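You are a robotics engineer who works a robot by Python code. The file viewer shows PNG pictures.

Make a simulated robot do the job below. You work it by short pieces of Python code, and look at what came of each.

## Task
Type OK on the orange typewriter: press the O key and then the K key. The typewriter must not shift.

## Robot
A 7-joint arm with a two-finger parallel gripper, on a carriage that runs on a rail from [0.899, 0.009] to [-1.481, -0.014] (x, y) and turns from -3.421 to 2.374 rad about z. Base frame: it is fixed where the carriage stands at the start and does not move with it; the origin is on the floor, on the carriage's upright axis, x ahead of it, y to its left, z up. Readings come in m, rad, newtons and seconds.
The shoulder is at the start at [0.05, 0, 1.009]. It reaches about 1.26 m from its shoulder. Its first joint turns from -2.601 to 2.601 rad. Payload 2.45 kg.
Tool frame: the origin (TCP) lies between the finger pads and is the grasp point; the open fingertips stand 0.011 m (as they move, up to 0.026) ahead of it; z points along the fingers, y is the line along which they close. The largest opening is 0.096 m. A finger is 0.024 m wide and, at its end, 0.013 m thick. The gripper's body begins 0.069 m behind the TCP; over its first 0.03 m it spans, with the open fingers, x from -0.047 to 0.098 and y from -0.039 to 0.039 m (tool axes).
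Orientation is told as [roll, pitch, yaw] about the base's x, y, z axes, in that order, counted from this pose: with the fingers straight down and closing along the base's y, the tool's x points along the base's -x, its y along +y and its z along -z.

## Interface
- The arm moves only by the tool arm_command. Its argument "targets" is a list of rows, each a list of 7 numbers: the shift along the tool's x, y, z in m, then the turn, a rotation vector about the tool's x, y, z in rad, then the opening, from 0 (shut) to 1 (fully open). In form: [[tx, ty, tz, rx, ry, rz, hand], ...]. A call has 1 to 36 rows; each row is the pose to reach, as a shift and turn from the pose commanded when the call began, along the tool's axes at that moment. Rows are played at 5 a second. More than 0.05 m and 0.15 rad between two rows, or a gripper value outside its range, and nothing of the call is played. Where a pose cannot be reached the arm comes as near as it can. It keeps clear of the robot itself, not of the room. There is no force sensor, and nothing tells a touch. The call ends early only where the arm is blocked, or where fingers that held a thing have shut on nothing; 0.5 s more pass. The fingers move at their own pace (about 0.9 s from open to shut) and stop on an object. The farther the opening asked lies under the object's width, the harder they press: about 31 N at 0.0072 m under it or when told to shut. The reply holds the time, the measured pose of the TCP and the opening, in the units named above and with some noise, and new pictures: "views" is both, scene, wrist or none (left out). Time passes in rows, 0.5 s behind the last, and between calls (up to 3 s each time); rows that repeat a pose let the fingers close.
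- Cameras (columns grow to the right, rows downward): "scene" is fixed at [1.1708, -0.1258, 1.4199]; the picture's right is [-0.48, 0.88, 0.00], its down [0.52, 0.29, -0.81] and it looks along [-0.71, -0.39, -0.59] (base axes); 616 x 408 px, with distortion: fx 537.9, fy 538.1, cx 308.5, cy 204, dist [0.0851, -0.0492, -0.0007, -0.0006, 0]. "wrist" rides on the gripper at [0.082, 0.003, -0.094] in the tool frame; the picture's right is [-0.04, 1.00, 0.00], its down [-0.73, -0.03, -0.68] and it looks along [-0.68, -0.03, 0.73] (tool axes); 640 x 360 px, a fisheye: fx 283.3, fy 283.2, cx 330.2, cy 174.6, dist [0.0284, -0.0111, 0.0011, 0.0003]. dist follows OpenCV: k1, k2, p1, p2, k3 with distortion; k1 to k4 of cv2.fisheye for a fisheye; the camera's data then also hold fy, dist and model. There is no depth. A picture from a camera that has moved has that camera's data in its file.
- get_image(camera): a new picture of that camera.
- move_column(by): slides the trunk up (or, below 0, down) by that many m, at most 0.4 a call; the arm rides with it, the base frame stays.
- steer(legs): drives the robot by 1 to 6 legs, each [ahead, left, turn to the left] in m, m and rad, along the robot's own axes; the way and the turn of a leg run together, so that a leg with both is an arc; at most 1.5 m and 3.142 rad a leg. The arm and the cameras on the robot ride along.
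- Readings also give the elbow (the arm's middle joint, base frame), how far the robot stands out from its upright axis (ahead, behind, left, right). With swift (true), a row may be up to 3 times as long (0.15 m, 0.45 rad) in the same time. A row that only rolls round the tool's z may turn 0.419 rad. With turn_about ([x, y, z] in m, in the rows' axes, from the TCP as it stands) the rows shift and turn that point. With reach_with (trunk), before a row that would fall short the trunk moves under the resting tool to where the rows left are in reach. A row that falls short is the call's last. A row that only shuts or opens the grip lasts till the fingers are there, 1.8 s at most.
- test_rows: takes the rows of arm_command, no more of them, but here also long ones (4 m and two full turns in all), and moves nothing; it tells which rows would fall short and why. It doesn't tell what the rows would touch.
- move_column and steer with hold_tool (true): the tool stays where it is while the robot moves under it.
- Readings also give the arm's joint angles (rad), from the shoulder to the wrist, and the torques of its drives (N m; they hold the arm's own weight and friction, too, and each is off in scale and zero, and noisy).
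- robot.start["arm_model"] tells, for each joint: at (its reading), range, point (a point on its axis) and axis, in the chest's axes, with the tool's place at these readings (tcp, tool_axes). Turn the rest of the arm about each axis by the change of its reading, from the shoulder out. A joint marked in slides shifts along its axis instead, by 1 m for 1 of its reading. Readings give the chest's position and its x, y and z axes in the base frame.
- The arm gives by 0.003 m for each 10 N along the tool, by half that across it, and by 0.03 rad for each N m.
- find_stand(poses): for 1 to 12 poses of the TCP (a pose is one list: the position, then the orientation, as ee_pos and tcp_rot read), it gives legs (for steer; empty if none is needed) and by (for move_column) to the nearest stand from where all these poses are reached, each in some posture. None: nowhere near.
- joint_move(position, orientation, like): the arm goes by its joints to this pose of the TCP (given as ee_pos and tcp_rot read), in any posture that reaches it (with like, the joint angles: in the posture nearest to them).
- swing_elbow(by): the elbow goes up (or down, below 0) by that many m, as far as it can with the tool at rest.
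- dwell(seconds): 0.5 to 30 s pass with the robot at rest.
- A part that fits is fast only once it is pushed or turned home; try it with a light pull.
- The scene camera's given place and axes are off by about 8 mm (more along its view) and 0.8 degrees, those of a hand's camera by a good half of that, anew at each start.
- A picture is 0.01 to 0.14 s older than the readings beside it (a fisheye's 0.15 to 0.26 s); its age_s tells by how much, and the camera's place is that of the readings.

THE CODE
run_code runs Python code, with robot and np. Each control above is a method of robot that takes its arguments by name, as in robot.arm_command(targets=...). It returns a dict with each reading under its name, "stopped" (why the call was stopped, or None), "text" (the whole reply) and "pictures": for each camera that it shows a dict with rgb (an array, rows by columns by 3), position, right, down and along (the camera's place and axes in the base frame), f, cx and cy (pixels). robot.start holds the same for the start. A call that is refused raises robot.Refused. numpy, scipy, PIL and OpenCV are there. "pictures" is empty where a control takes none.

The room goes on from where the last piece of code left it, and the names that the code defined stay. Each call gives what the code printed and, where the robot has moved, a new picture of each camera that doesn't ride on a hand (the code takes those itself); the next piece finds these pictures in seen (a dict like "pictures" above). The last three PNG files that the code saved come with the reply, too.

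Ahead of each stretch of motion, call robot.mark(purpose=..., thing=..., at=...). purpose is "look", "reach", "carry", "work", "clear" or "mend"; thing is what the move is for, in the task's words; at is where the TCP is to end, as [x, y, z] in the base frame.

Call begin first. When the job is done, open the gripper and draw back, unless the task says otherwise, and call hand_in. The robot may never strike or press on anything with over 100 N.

Request:
begin()

```text
The code runs in /workdir/runs/start0.
time: 0.0
ee_pos: [0.6414, -0.1548, 1.0647]
tcp_rot: [0.001, 0.0, 0.0]
opening: 0.096
joint angles: [0.257, 1.99, 0.105, 0.105, 0.0, -1.99, -0.257]
joint torques: [-2.22, 20.0, 14.93, 10.94, -0.24, -0.02, -0.03]
elbow: [0.5553, -0.1339, 1.2384]
trunk travel left (down, up): [-0.514, 0.196]
robot x, y, heading: [0.0, -0.0029, 0.001]
stands out: [1.11, 1.692, 0.249, 0.225]
chest position: [-0.0003, 0.0001, 1.01]
chest axes: [[1.0, 0.0, 0.0], [0.0, 1.0, 0.0], [0.0, 0.0, 1.0]]
at 0 s; pictures: scene
```

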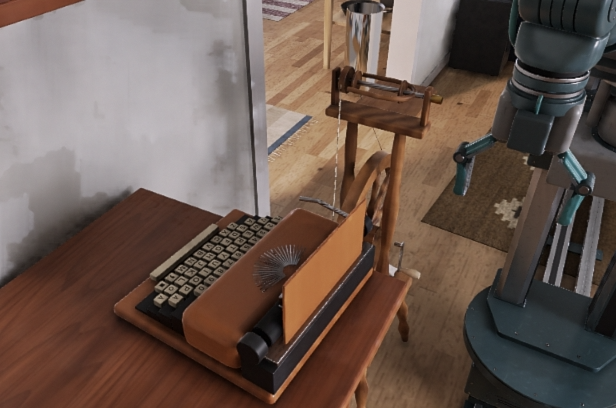

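```python
from PIL import Image
import cv2
s=robot.start
print({k:v for k,v in s.items() if k not in('pictures','text')})
for k,p in s['pictures'].items(): print(k,{a:b for a,b in p.items() if a!='rgb'})
w=robot.get_image(camera='wrist'); sc=robot.get_image(camera='scene')
print(w['text'])
W0=w['pictures']['wrist']; S0=sc['pictures']['scene']
print({a:b for a,b in W0.items() if a!='rgb'})
Image.fromarray(W0['rgb']).resize((1280,720),Image.LANCZOS).save('w.png')
Image.fromarray(S0['rgb'][190:340,120:320]).resize((1200,900),Image.LANCZOS).save('s.png')
```

```text
{'stopped': None, 'time': 0.0, 'ee_pos': [0.6414, -0.1548, 1.0647], 'tcp_rot': [0.001, 0.0, 0.0], 'opening': 0.096, 'joint angles': [0.257, 1.99, 0.105, 0.105, 0.0, -1.99, -0.257], 'joint torques': [-2.22, 20.0, 14.93, 10.94, -0.24, -0.02, -0.03], 'elbow': [0.5553, -0.1339, 1.2384], 'trunk travel left (down, up)': [-0.514, 0.196], 'robot x, y, heading': [0.0, -0.0029, 0.001], 'stands out': [1.11, 1.692, 0.249, 0.225], 'chest position': [-0.0003, 0.0001, 1.01], 'chest axes': [[1.0, 0.0, 0.0], [0.0, 1.0, 0.0], [0.0, 0.0, 1.0]], 'arm_model': {'at': [0.25656, 1.98898, 0.10437, 0.10437, -0.00017, -1.98898, -0.25656], 'range': [[-2.56563, 2.56563], [0.66323, 2.40855], [0.0, 0.29671], [0.0, 0.29671], [-2.86234, 2.86234], [-2.00713, 2.00713], [-3.00197, 3.00197]], 'point': [[0.05, 0.0, -0.13], [0.05, 0.0, 0.0], [0.4427, -0.103, 0.1804], [0.5526, -0.1318, 0.2309], [0.5526, -0.1318, 0.2309], [0.641, -0.155, 0.2715], [0.641, -0.155, 0.2065]], 'axis': [[0.0, 0.0, -1.0], [-0.2537, -0.9673, 0.0], [0.8839, -0.2318, 0.4061], [0.8839, -0.2318, 0.4061], [0.8839, -0.2318, 0.4061], [-0.2537, -0.9673, 0.0001], [-0.0001, -0.0001, -1.0]], 'slides': [False, False, True, True, False, False, False], 'tcp': [0.641, -0.155, 0.0549], 'tool_axes':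 [[-1.0, -0.0001, 0.0001], [-0.0001, 1.0, -0.0001], [-0.0001, -0.0001, -1.0]]}}
scene {'position': array([ 1.1708, -0.1258,  1.4199]), 'right': array([-0.4816,  0.8764,  0.    ]), 'down': array([ 0.5194,  0.2854, -0.8055]), 'along': array([-0.7059, -0.3879, -0.5926]), 'f': 537.9, 'cx': 308.5, 'cy': 204.0, 'fy': 538.1, 'dist': array([ 0.0851, -0.0492, -0.0007, -0.0006,  0.    ]), 'model': 'radial', 'age_s': 0.063}
wrist {'position': array([ 0.558 , -0.1502,  1.1579]), 'right': array([ 3.990e-02,  9.992e-01, -5.000e-04]), 'down': array([ 0.7335, -0.029 ,  0.679 ]), 'along': array([ 0.6785, -0.0275, -0.7341]), 'f': 283.3, 'cx': 330.2, 'cy': 174.6, 'fy': 283.2, 'dist': array([ 0.0284, -0.0111,  0.0011,  0.0003]), 'model': 'fisheye', 'age_s': 0.17}
taken
{'position': array([ 0.558 , -0.1502,  1.1579]), 'right': array([ 3.990e-02,  9.992e-01, -5.000e-04]), 'down': array([ 0.7335, -0.029 ,  0.679 ]), 'along': array([ 0.6785, -0.0275, -0.7341]), 'f': 283.3, 'cx': 330.2, 'cy': 174.6, 'fy': 283.2, 'dist': array([ 0.0284, -0.0111,  0.0011,  0.0003]), 'model': 'fisheye', 'age_s': 0.17}
at 0 s; pictures: w.png, s.png
```

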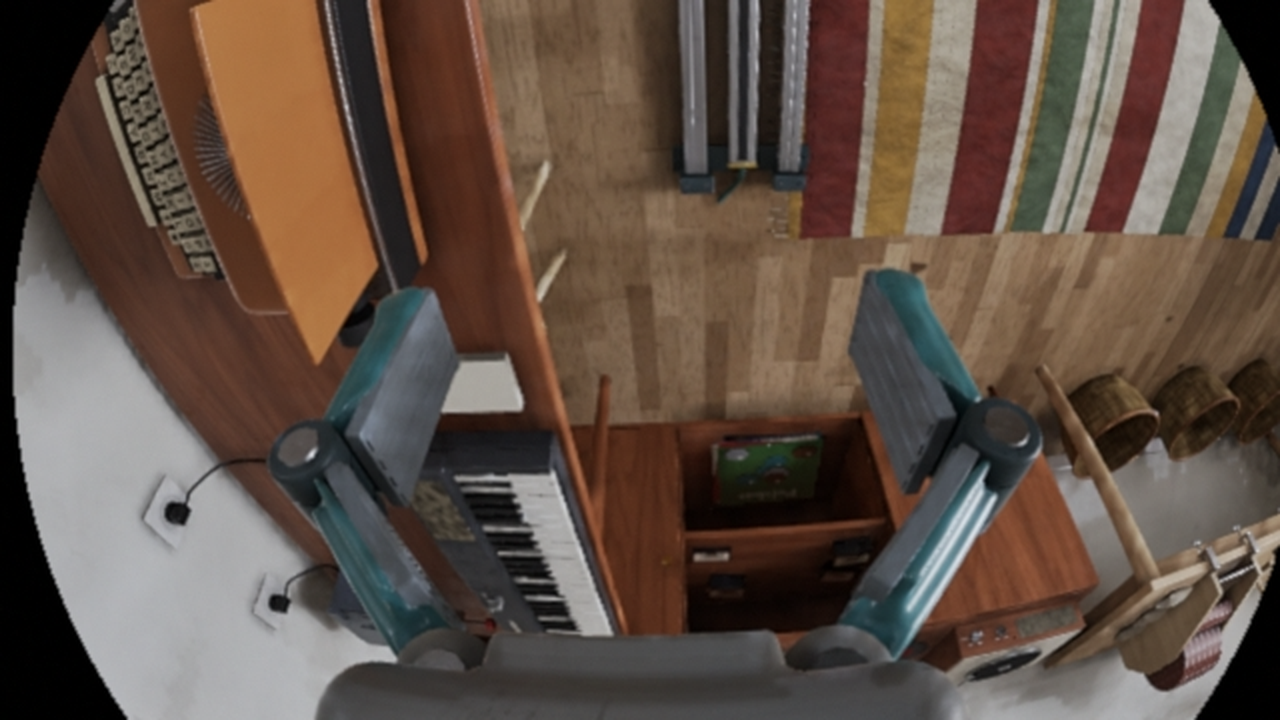

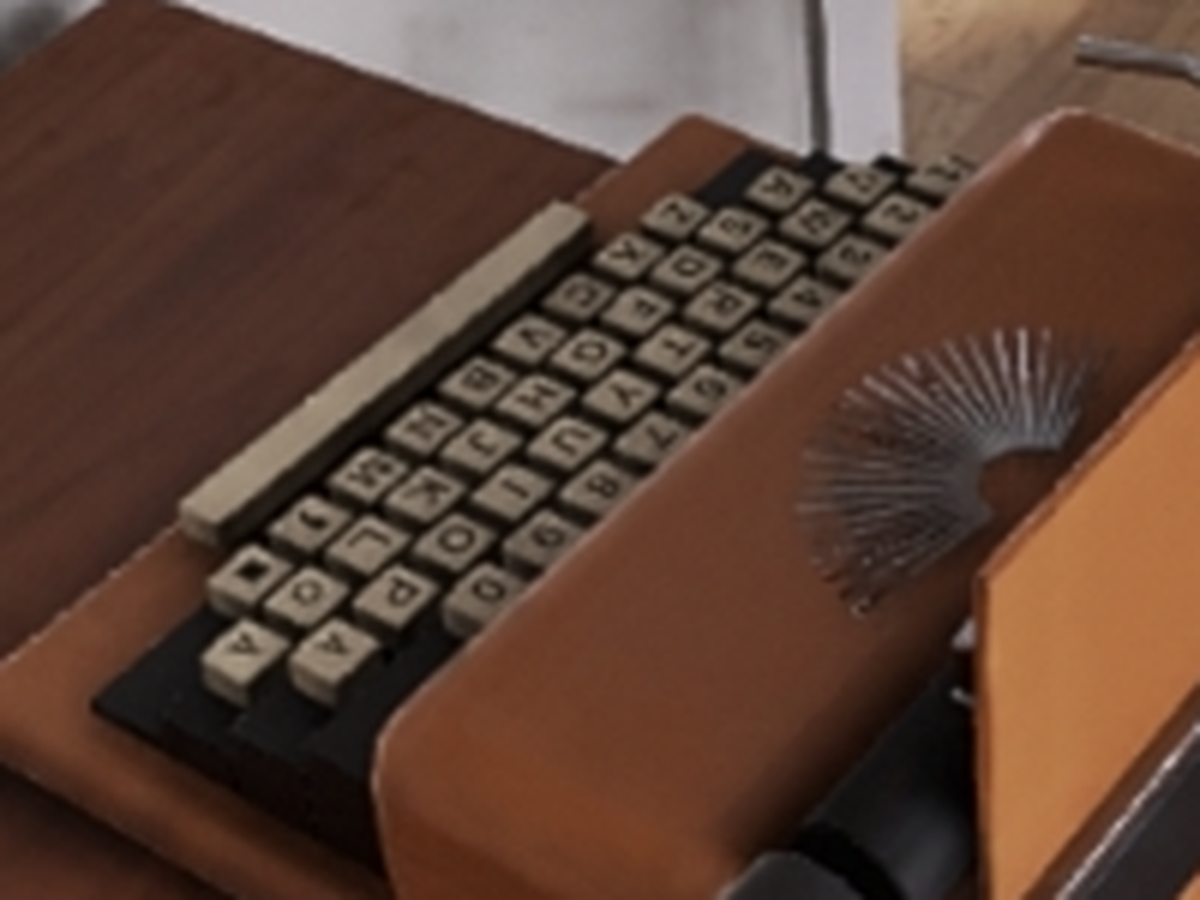

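```python
def avg(cam,n=8):
    ps=[robot.get_image(camera=cam)['pictures'][cam] for i in range(n)]
    p=dict(ps[-1]); p['rgb']=np.mean([q['rgb'].astype(float) for q in ps],0)
    for k in ('position','right','down','along'): p[k]=np.mean([q[k] for q in ps],0)
    return p
def Kmat(p): return np.array([[p['f'],0,p['cx']],[0,p['fy'],p['cy']],[0,0,1.]])
def Rc(p):
    R=np.array([p['right'],p['down'],p['along']]).T
    u,_,v=np.linalg.svd(R); return u@v
def ray(p,uv):
    uv=np.array(uv,float).reshape(-1,1,2)
    if p['model']=='fisheye': n=cv2.fisheye.undistortPoints(uv,Kmat(p),np.array(p['dist'],float))
    else: n=cv2.undistortPoints(uv,Kmat(p),np.array(p['dist'],float))
    n=n.reshape(-1,2); d=np.c_[n,np.ones(len(n))]@Rc(p).T
    return d/np.linalg.norm(d,axis=1)[:,None]
def proj(p,X):
    X=(np.array(X,float).reshape(-1,3)-p['position'])@Rc(p)
    if p['model']=='fisheye': uv,_=cv2.fisheye.projectPoints(X.reshape(-1,1,3),np.zeros(3),np.zeros(3),Kmat(p),np.array(p['dist'],float))
    else: uv,_=cv2.projectPoints(X,np.zeros(3),np.zeros(3),Kmat(p),np.array(p['dist'],float))
    return uv.reshape(-1,2)
def tri(obs):
    A=np.zeros((3,3));b=np.zeros(3)
    for p,uv in obs:
        d=ray(p,uv)[0];M=np.eye(3)-np.outer(d,d);A+=M;b+=M@p['position']
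    X=np.linalg.solve(A,b)
    return X,[np.round(proj(p,X)[0]-uv,1) for p,uv in obs]
def onz(p,uv,z):
    d=ray(p,uv); return p['position']+d*((z-p['position'][2])/d[:,2])[:,None]
def crop(p,x0,y0,x1,y1,k,name,gain=1):
    im=Image.fromarray(np.clip(p['rgb'][y0:y1,x0:x1]*gain,0,255).astype(np.uint8)).resize(((x1-x0)*k,(y1-y0)*k),Image.BICUBIC); im.save(name); return im
S0=avg('scene');W0=avg('wrist')
crop(W0,30,0,150,160,7,'w.png',1.5);crop(S0,140,205,290,320,9,'s.png',1.4);crop(S0,0,0,616,408,2,'s2.png',1.2)
print(robot.get_image(camera='scene').keys())
```

```text
dict_keys(['stopped', 'text', 'taken', 'pictures'])
at 0 s; pictures: w.png, s.png, s2.png
```

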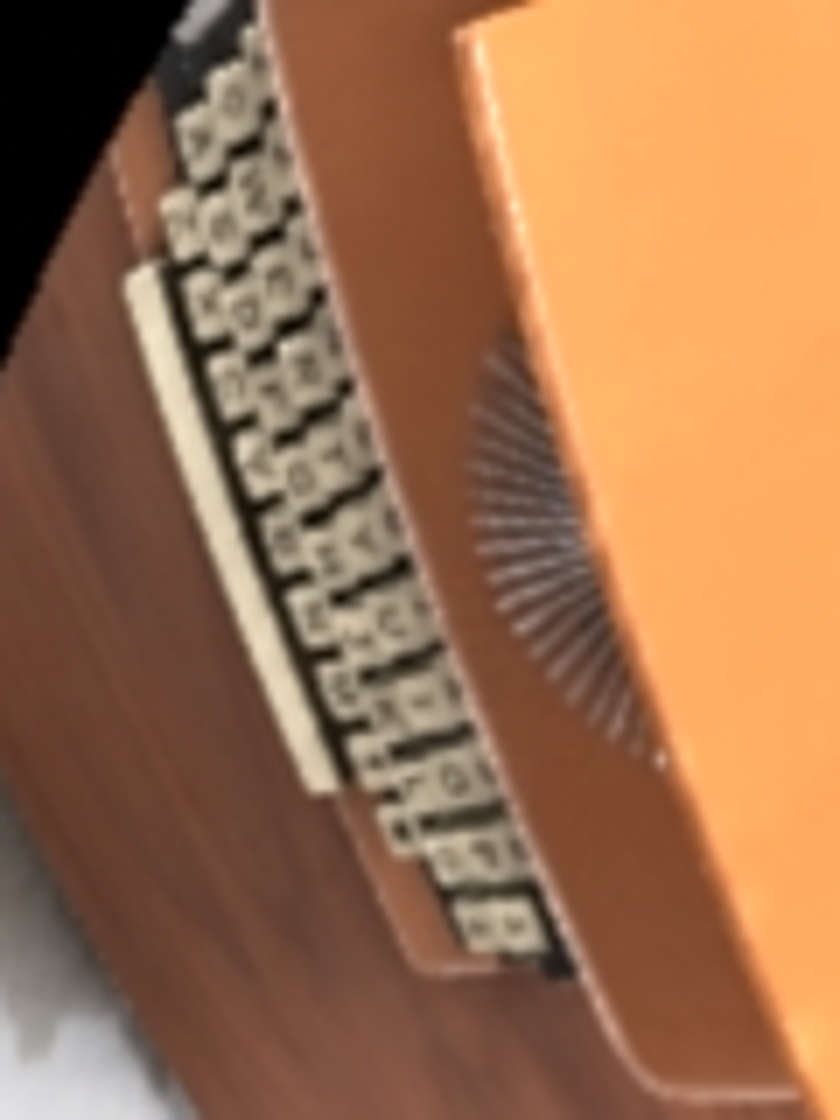

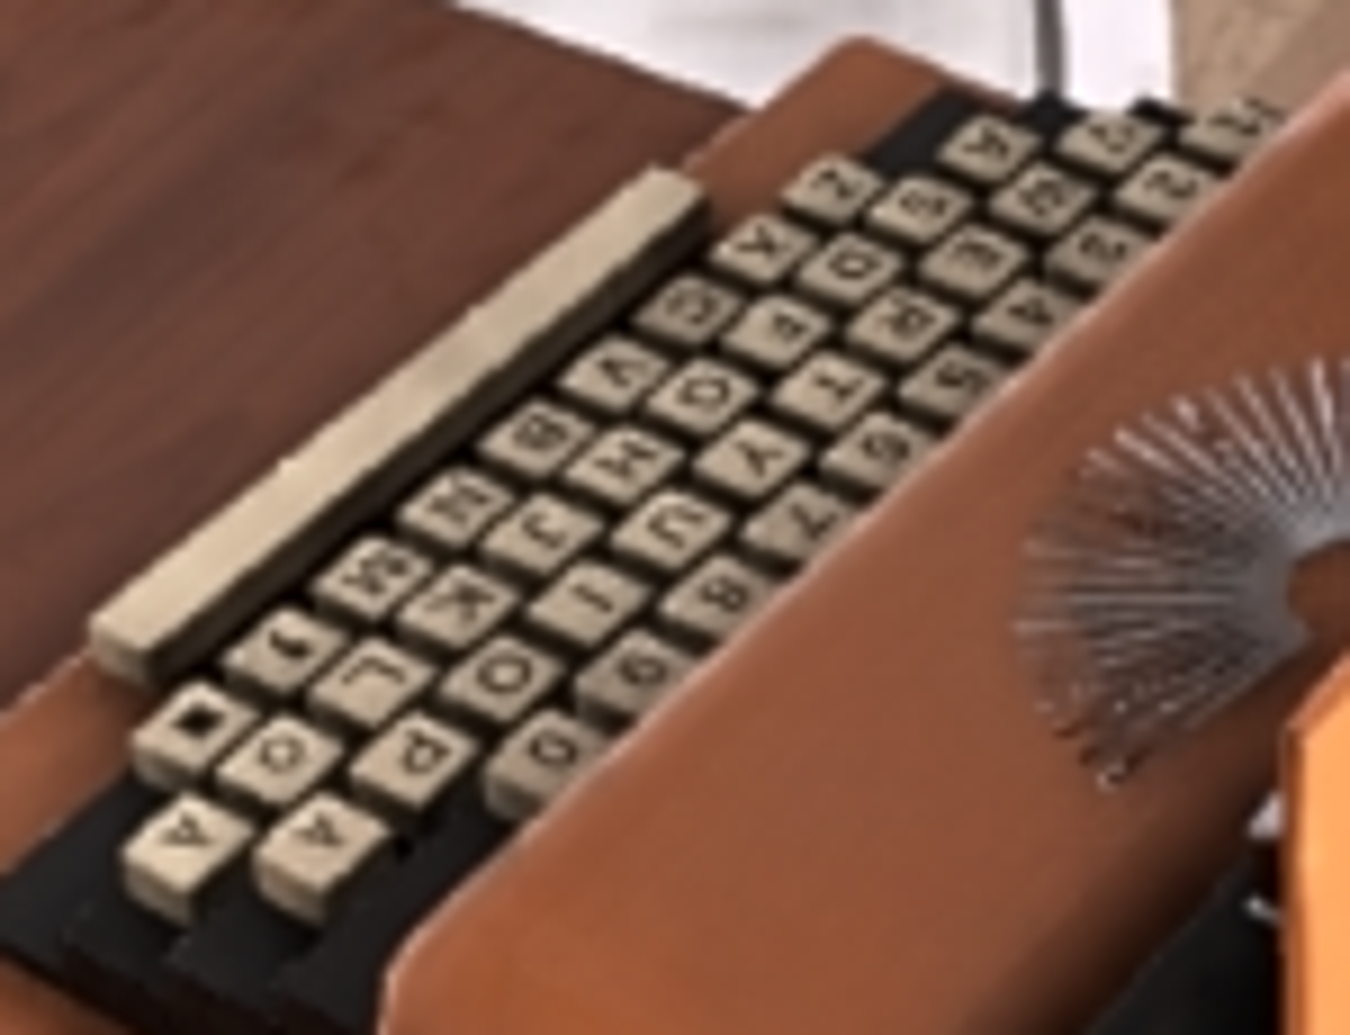

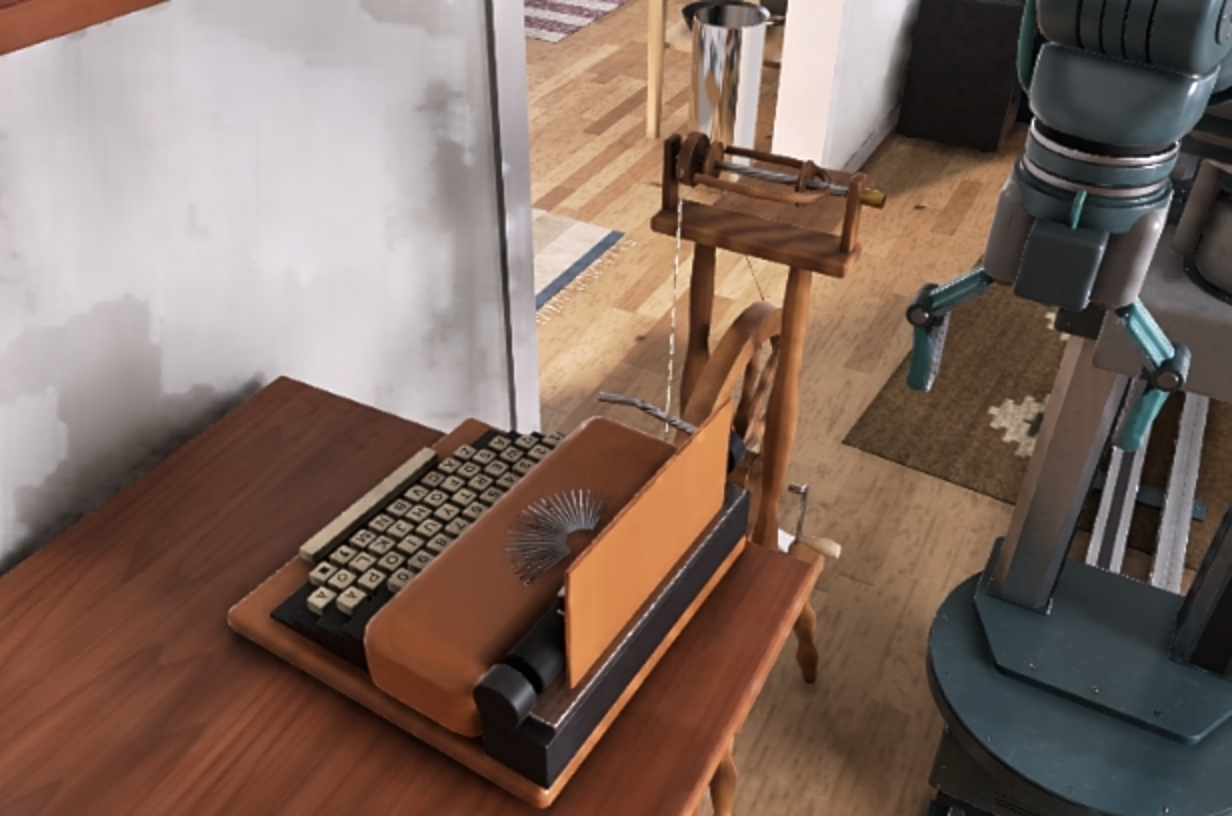

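```python
def cs(c,x0,y0,k): return np.array([x0+(c[0]+.5)/k-.5,y0+(c[1]+.5)/k-.5])
sk=dict(Q=(1115,138),W=(1043,197),E=(973,258),R=(902,321),T=(830,387),Y=(751,455),U=(672,524),I=(587,597),O=(502,675),P=(414,755),AA=(323,838),
 A=(990,147),S=(921,205),D=(850,267),F=(777,329),G=(700,395),H=(622,462),J=(541,530),K=(456,603),L=(370,680),OO=(279,758),AE=(186,840),
 Z=(834,187),X=(763,247),C=(690,309),V=(614,374),B=(535,438),N=(455,506),M=(373,577),cm=(284,650),dot=(194,723))
wk=dict(Q=(233,97),W=(256,188),E=(280,276),R=(304,366),T=(332,455),Y=(360,541),U=(390,623),I=(420,702),O=(451,780),P=(483,853),AA=(515,922),
 A=(198,135),S=(222,225),D=(246,313),F=(271,398),G=(298,480),AE=(482,927),Z=(183,218),X=(206,302),C=(230,383),V=(256,462))
P0={}
for k in wk:
    X,e=tri([(S0,cs(sk[k],140,205,9)),(W0,cs(wk[k],30,0,7))]);P0[k]=X;print(k,X.round(4),e)
for n,a,b in [('paperTL',cs((729,402),0,0,2),cs((465,33),30,0,7)),('paperTR',cs((568,571),0,0,2),cs((317,364),0,0,2)),('baseFR',cs((230,612),0,0,2),cs((420,972),30,0,7)),('spaceL',cs((655,168),140,205,9),cs((127,272),30,0,7)),('spaceR',cs((90,625),140,205,9),cs((308,793),30,0,7)),('hoodR',cs((368,628),0,0,2),cs((650,1088),30,0,7))]:
    X,e=tri([(S0,a),(W0,b)]);print(n,X.round(4),e)
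```

```text
Q [ 0.5316 -0.5674  0.806 ] [array([1.8, 4. ]), array([-4.6,  0.9])]
W [ 0.5544 -0.5697  0.8057] [array([2. , 4.1]), array([-4.6,  1. ])]
E [ 0.5768 -0.5714  0.8056] [array([2. , 4.1]), array([-4.5,  1. ])]
R [ 0.5999 -0.5724  0.8065] [array([1.9, 4. ]), array([-4.2,  1. ])]
T [ 0.6232 -0.5728  0.8076] [array([1.9, 3.9]), array([-4.,  1.])]
Y [ 0.6462 -0.5743  0.808 ] [array([2. , 3.9]), array([-3.9,  1. ])]
U [ 0.6688 -0.5754  0.8084] [array([2. , 3.9]), array([-3.8,  1. ])]
I [ 0.6915 -0.5773  0.8083] [array([2. , 3.9]), array([-3.7,  1. ])]
O [ 0.7143 -0.5784  0.8085] [array([2. , 3.8]), array([-3.4,  1. ])]
P [ 0.7368 -0.5797  0.8083] [array([2. , 3.7]), array([-3.3,  1. ])]
AA [ 0.759  -0.5811  0.8079] [array([2. , 3.7]), array([-3.1,  0.9])]
A [ 0.535  -0.5966  0.7952] [array([1.7, 3.9]), array([-4.3,  0.9])]
S [ 0.5589 -0.5971  0.7963] [array([1.8, 4. ]), array([-4.3,  1. ])]
D [ 0.5823 -0.5981  0.797 ] [array([1.8, 3.9]), array([-4.1,  1. ])]
F [ 0.6052 -0.5993  0.7977] [array([1.8, 3.9]), array([-3.9,  1. ])]
G [ 0.628  -0.6009  0.7975] [array([1.8, 3.8]), array([-3.8,  1. ])]
AE [ 0.7645 -0.6079  0.7983] [array([2.1, 4.1]), array([-3.3,  1. ])]
Z [ 0.5522 -0.6244  0.7857] [array([1.7, 4. ]), array([-4.1,  0.9])]
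X [ 0.5756 -0.6254  0.7863] [array([1.7, 3.9]), array([-4. ,  0.9])]
C [ 0.5985 -0.6268  0.7866] [array([1.7, 3.8]), array([-3.8,  0.9])]
V [ 0.6213 -0.6282  0.7865] [array([1.7, 3.7]), array([-3.6,  0.9])]
paperTL [ 0.5484 -0.3675  0.933 ] [array([1.9, 3.2]), array([-5.6,  1. ])]
paperTR [ 0.7669 -0.3786  0.9383] [array([3. , 4.2]), array([-4.7,  1.4])]
baseFR [ 0.7928 -0.6821  0.7701] [array([1.9, 3.9]), array([-2.8,  0.9])]
spaceL [ 0.5577 -0.667   0.7775] [array([1.8, 4.3]), array([-4.2,  1. ])]
spaceR [ 0.7199 -0.6744  0.7818] [array([1.6, 3.5]), array([-2.8,  0.9])]
hoodR [ 0.7962 -0.5297  0.8362] [array([2.1, 3.6]), array([-3. ,  0.9])]
at 0 s; pictures: none, as the robot has not moved
```

```python
from scipy.spatial.transform import Rotation as Rot
R0=np.diag([-1.,1,-1])
def Rt(rpy): return Rot.from_euler('xyz',rpy).as_matrix()@R0
cmd=[np.array([0.641,-0.155,1.0648]),Rt([0,0,0])]
def rows(poses,hand=1.0):
    p0,Ra=cmd
    return [[*map(float,Ra.T@(np.array(p)-p0)),*map(float,Rot.from_matrix(Ra.T@R).as_rotvec()),hand] for p,R in poses]
def go(poses,views='none'):
    r=robot.arm_command(targets=rows(poses),views=views)
    cmd[0]=np.array(poses[-1][0],float);cmd[1]=poses[-1][1]
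    print(r['text']);return r
def ease(n): t=np.arange(1,n+1)/n; return 3*t**2-2*t**3
def bez(P,s):
    P=[np.array(p,float) for p in P]
    while len(P)>1: P=[a*(1-s)+b*s for a,b in zip(P,P[1:])]
    return P[0]
print('table back edge',onz(S0,[(140,188),(0,287)],0.755),'front corner',onz(S0,[(410,280)],0.755))
print('lever',onz(S0,[(300,199)],0.89))
yaw=np.pi/2-0.058
H=[0.768,-0.588,0.915]
path=[(bez([cmd[0],[0.70,-0.36,1.065],[0.768,-0.588,1.07],H],s),Rt([0,0,yaw*s])) for s in ease(20)]
for p,R in path: print(p.round(3))
print(robot.test_rows(targets=rows(path))['text'])
crop(W0,120,120,260,270,7,'fl.png',1.5);crop(W0,400,120,540,270,7,'fr.png',1.5);crop(S0,440,110,616,240,7,'fs.png',1.5)
```

```text
table back edge [[ 0.50277033 -0.9071407   0.755     ]
 [ 0.83772438 -0.90386609  0.755     ]] front corner [[ 0.48950439 -0.29819105  0.755     ]]
lever [[ 0.53404489 -0.49203457  0.89      ]]
[ 0.642 -0.159  1.065]
[ 0.646 -0.172  1.065]
[ 0.652 -0.193  1.065]
[ 0.66  -0.219  1.065]
[ 0.669 -0.252  1.065]
[ 0.68  -0.289  1.064]
[ 0.691 -0.328  1.062]
[ 0.703 -0.369  1.06 ]
[ 0.715 -0.41   1.055]
[ 0.727 -0.448  1.048]
[ 0.737 -0.484  1.039]
[ 0.746 -0.514  1.026]
[ 0.754 -0.539  1.012]
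[ 0.759 -0.559  0.995]
[ 0.763 -0.572  0.977]
[ 0.766 -0.581  0.958]
[ 0.767 -0.586  0.942]
[ 0.768 -0.587  0.928]
[ 0.768 -0.588  0.918]
[ 0.768 -0.588  0.915]
every row is in reach
at 0 s; pictures: scene, fl.png, fr.png, fs.png
```

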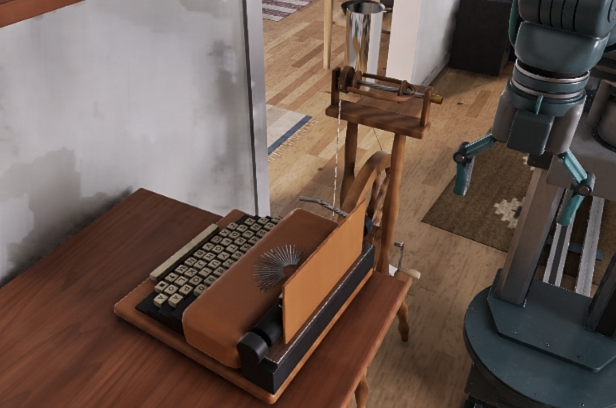

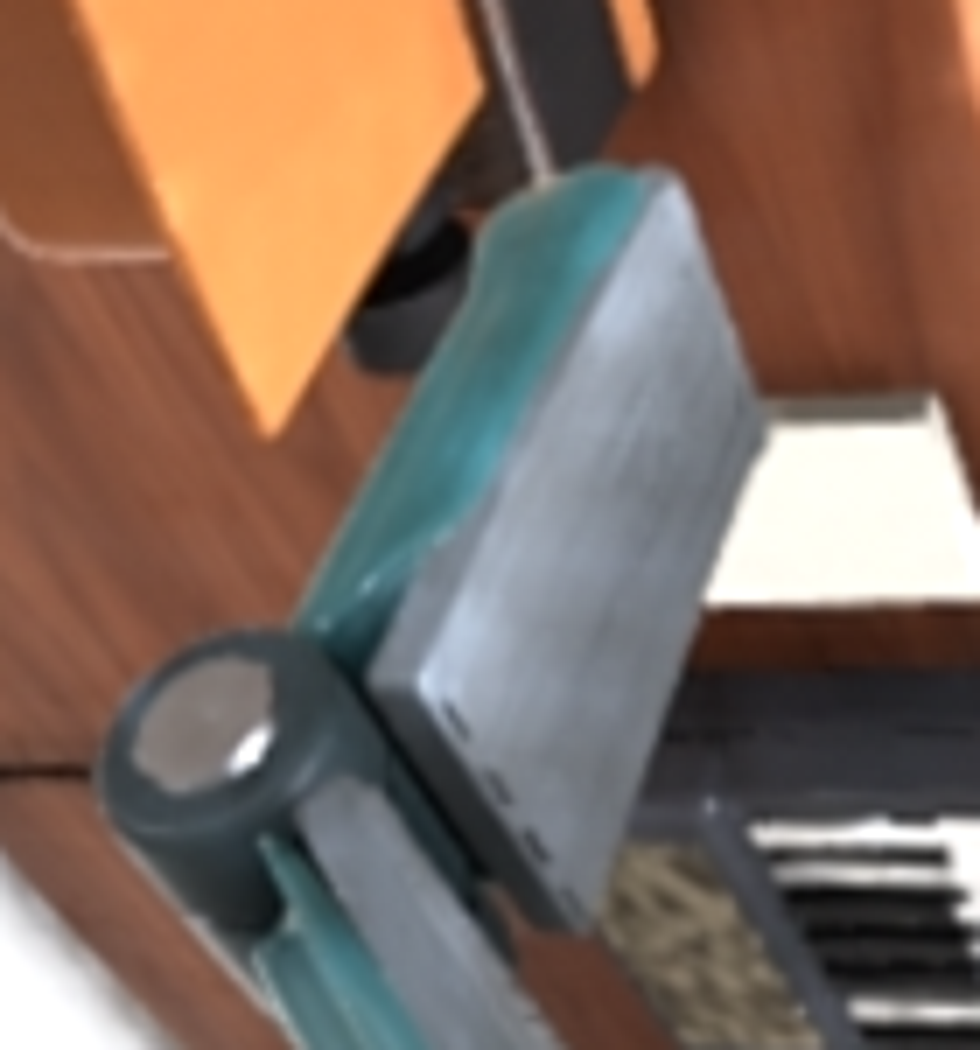

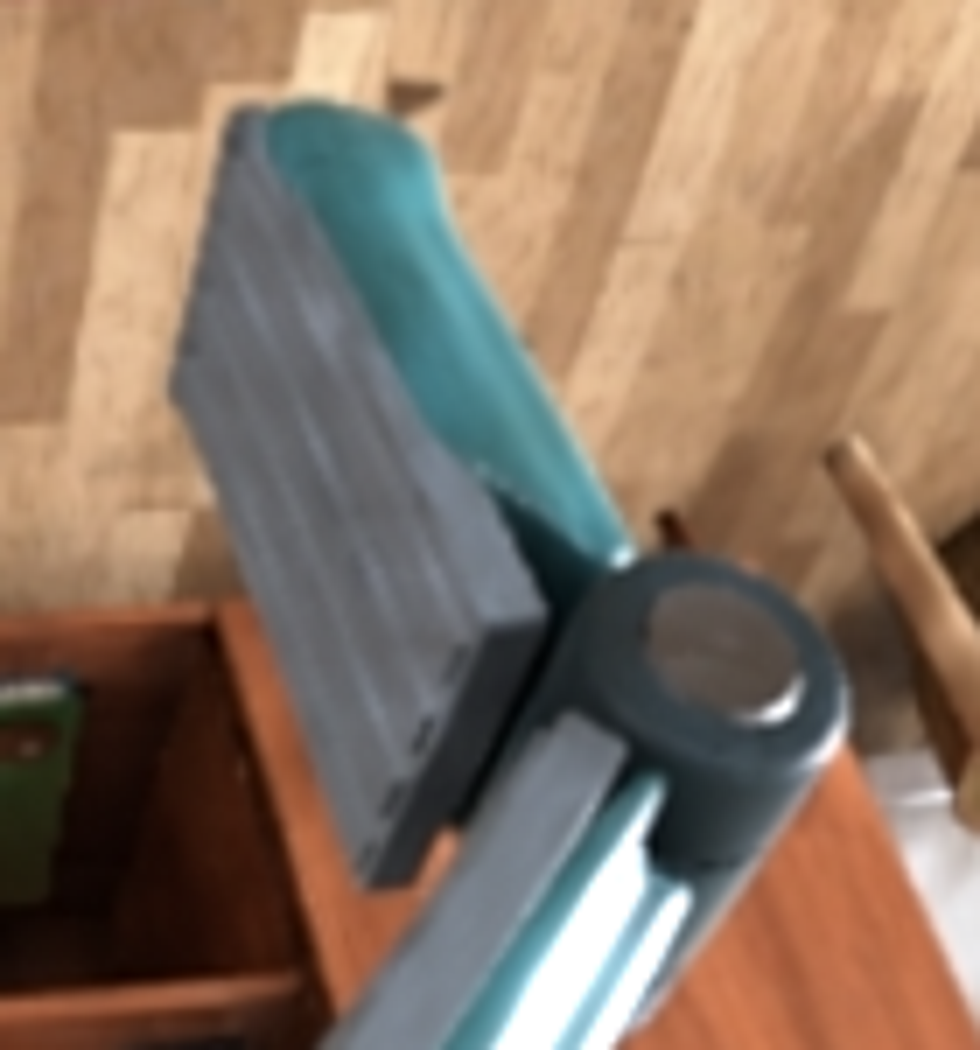

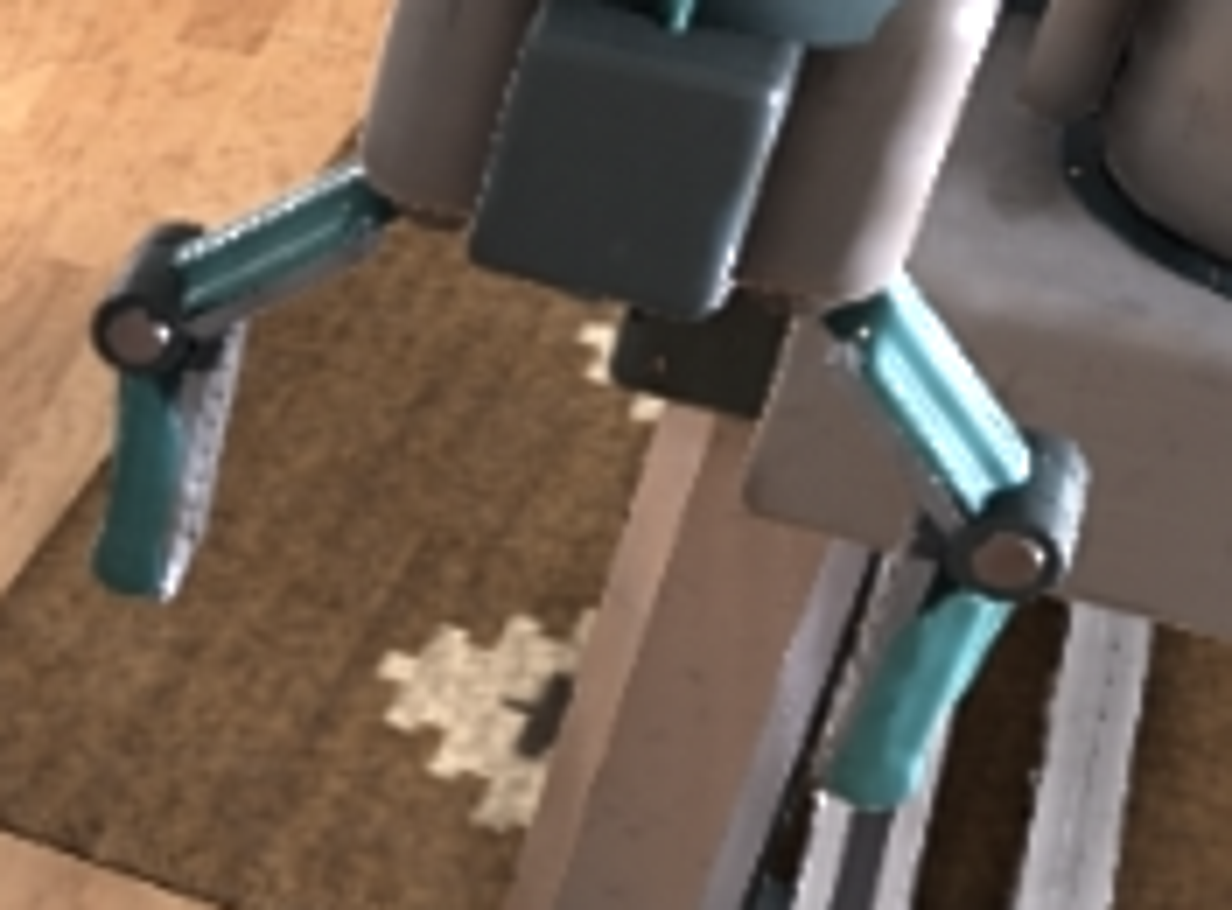

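```python
H=[0.768,-0.588,0.905]
path=[(bez([cmd[0],[0.70,-0.36,1.05],[0.765,-0.575,1.0],H],s),Rt([0,0,yaw*s])) for s in ease(20)]
print([tuple(p.round(3)[1:]) for p,R in path][6:16])
print(robot.test_rows(targets=rows(path))['text'])
robot.mark(purpose='reach',thing='O key of the orange typewriter',at=H)
r1=go(path)
W1=avg('wrist');S1=avg('scene')
print({a:b for a,b in W1.items() if a!='rgb'})
crop(W1,0,0,640,360,2,'w.png',1.3)
```

```text
[(np.float64(-0.326), np.float64(1.044)), (np.float64(-0.366), np.float64(1.036)), (np.float64(-0.406), np.float64(1.026)), (np.float64(-0.444), np.float64(1.015)), (np.float64(-0.478), np.float64(1.003)), (np.float64(-0.508), np.float64(0.989)), (np.float64(-0.534), np.float64(0.975)), (np.float64(-0.553), np.float64(0.96)), (np.float64(-0.568), np.float64(0.946)), (np.float64(-0.578), np.float64(0.933))]
every row is in reach
time: 4.5
ee_pos: [0.7683, -0.5883, 0.9058]
tcp_rot: [-0.002, -0.003, 1.508]
opening: 0.096
joint angles: [0.688, 1.691, 0.237, 0.237, 0.003, -1.691, -2.196]
joint torques: [-2.63, 31.65, 2.65, 2.49, -0.36, 0.17, -0.03]
elbow: [0.6919, -0.5285, 1.109]
joints allow a turn about the tool's z of: [5.061, -0.698]
trunk travel left (down, up): [-0.514, 0.196]
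robot x, y, heading: [0.0, -0.0029, 0.001]
stands out: [1.11, 1.692, 0.249, 0.697]
chest position: [-0.0003, 0.0001, 1.01]
chest axes: [[1.0, 0.0, 0.0], [0.0, 1.0, 0.0], [0.0, 0.0, 1.0]]
{'position': array([ 0.7588, -0.669 ,  0.998 ]), 'right': array([-0.9949,  0.1012, -0.0014]), 'down': array([0.0732, 0.7282, 0.6815]), 'along': array([ 0.07  ,  0.6779, -0.7319]), 'f': 283.3, 'cx': 330.2, 'cy': 174.6, 'fy': 283.2, 'dist': array([ 0.0284, -0.0111,  0.0011,  0.0003]), 'model': 'fisheye', 'age_s': 0.194}
at 5 s; pictures: scene, w.png
```

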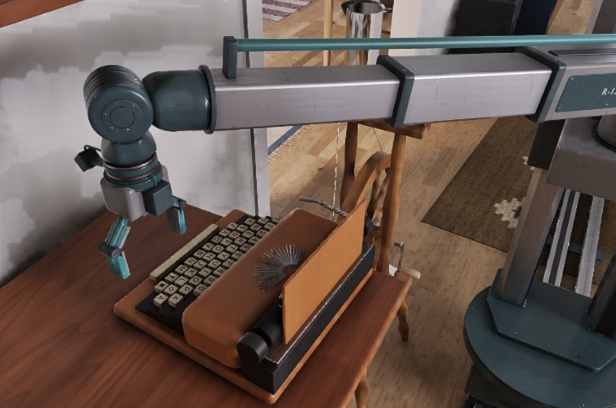

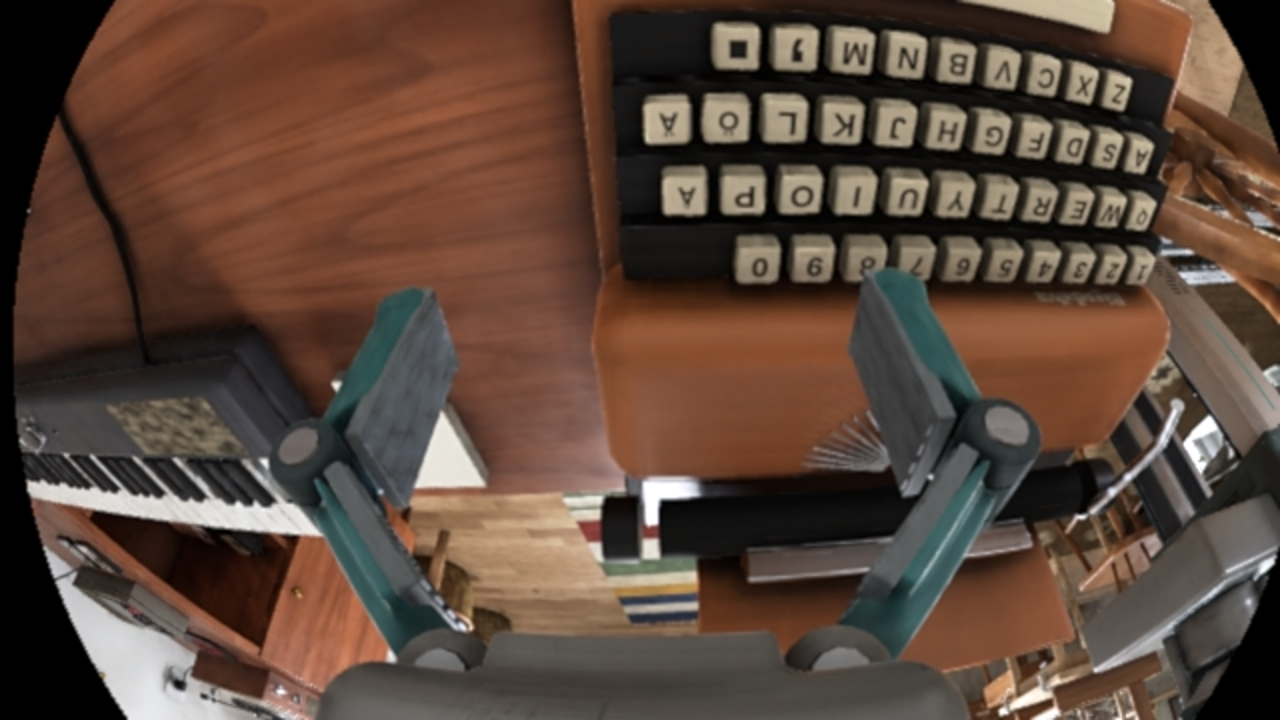

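```python
crop(W1,310,0,460,150,8,'w1.png',1.4);crop(W1,440,0,590,150,8,'w2.png',1.4);crop(S1,70,170,220,300,8,'s1.png',1.5)
```

```text
at 5 s; pictures: w1.png, w2.png, s1.png
```

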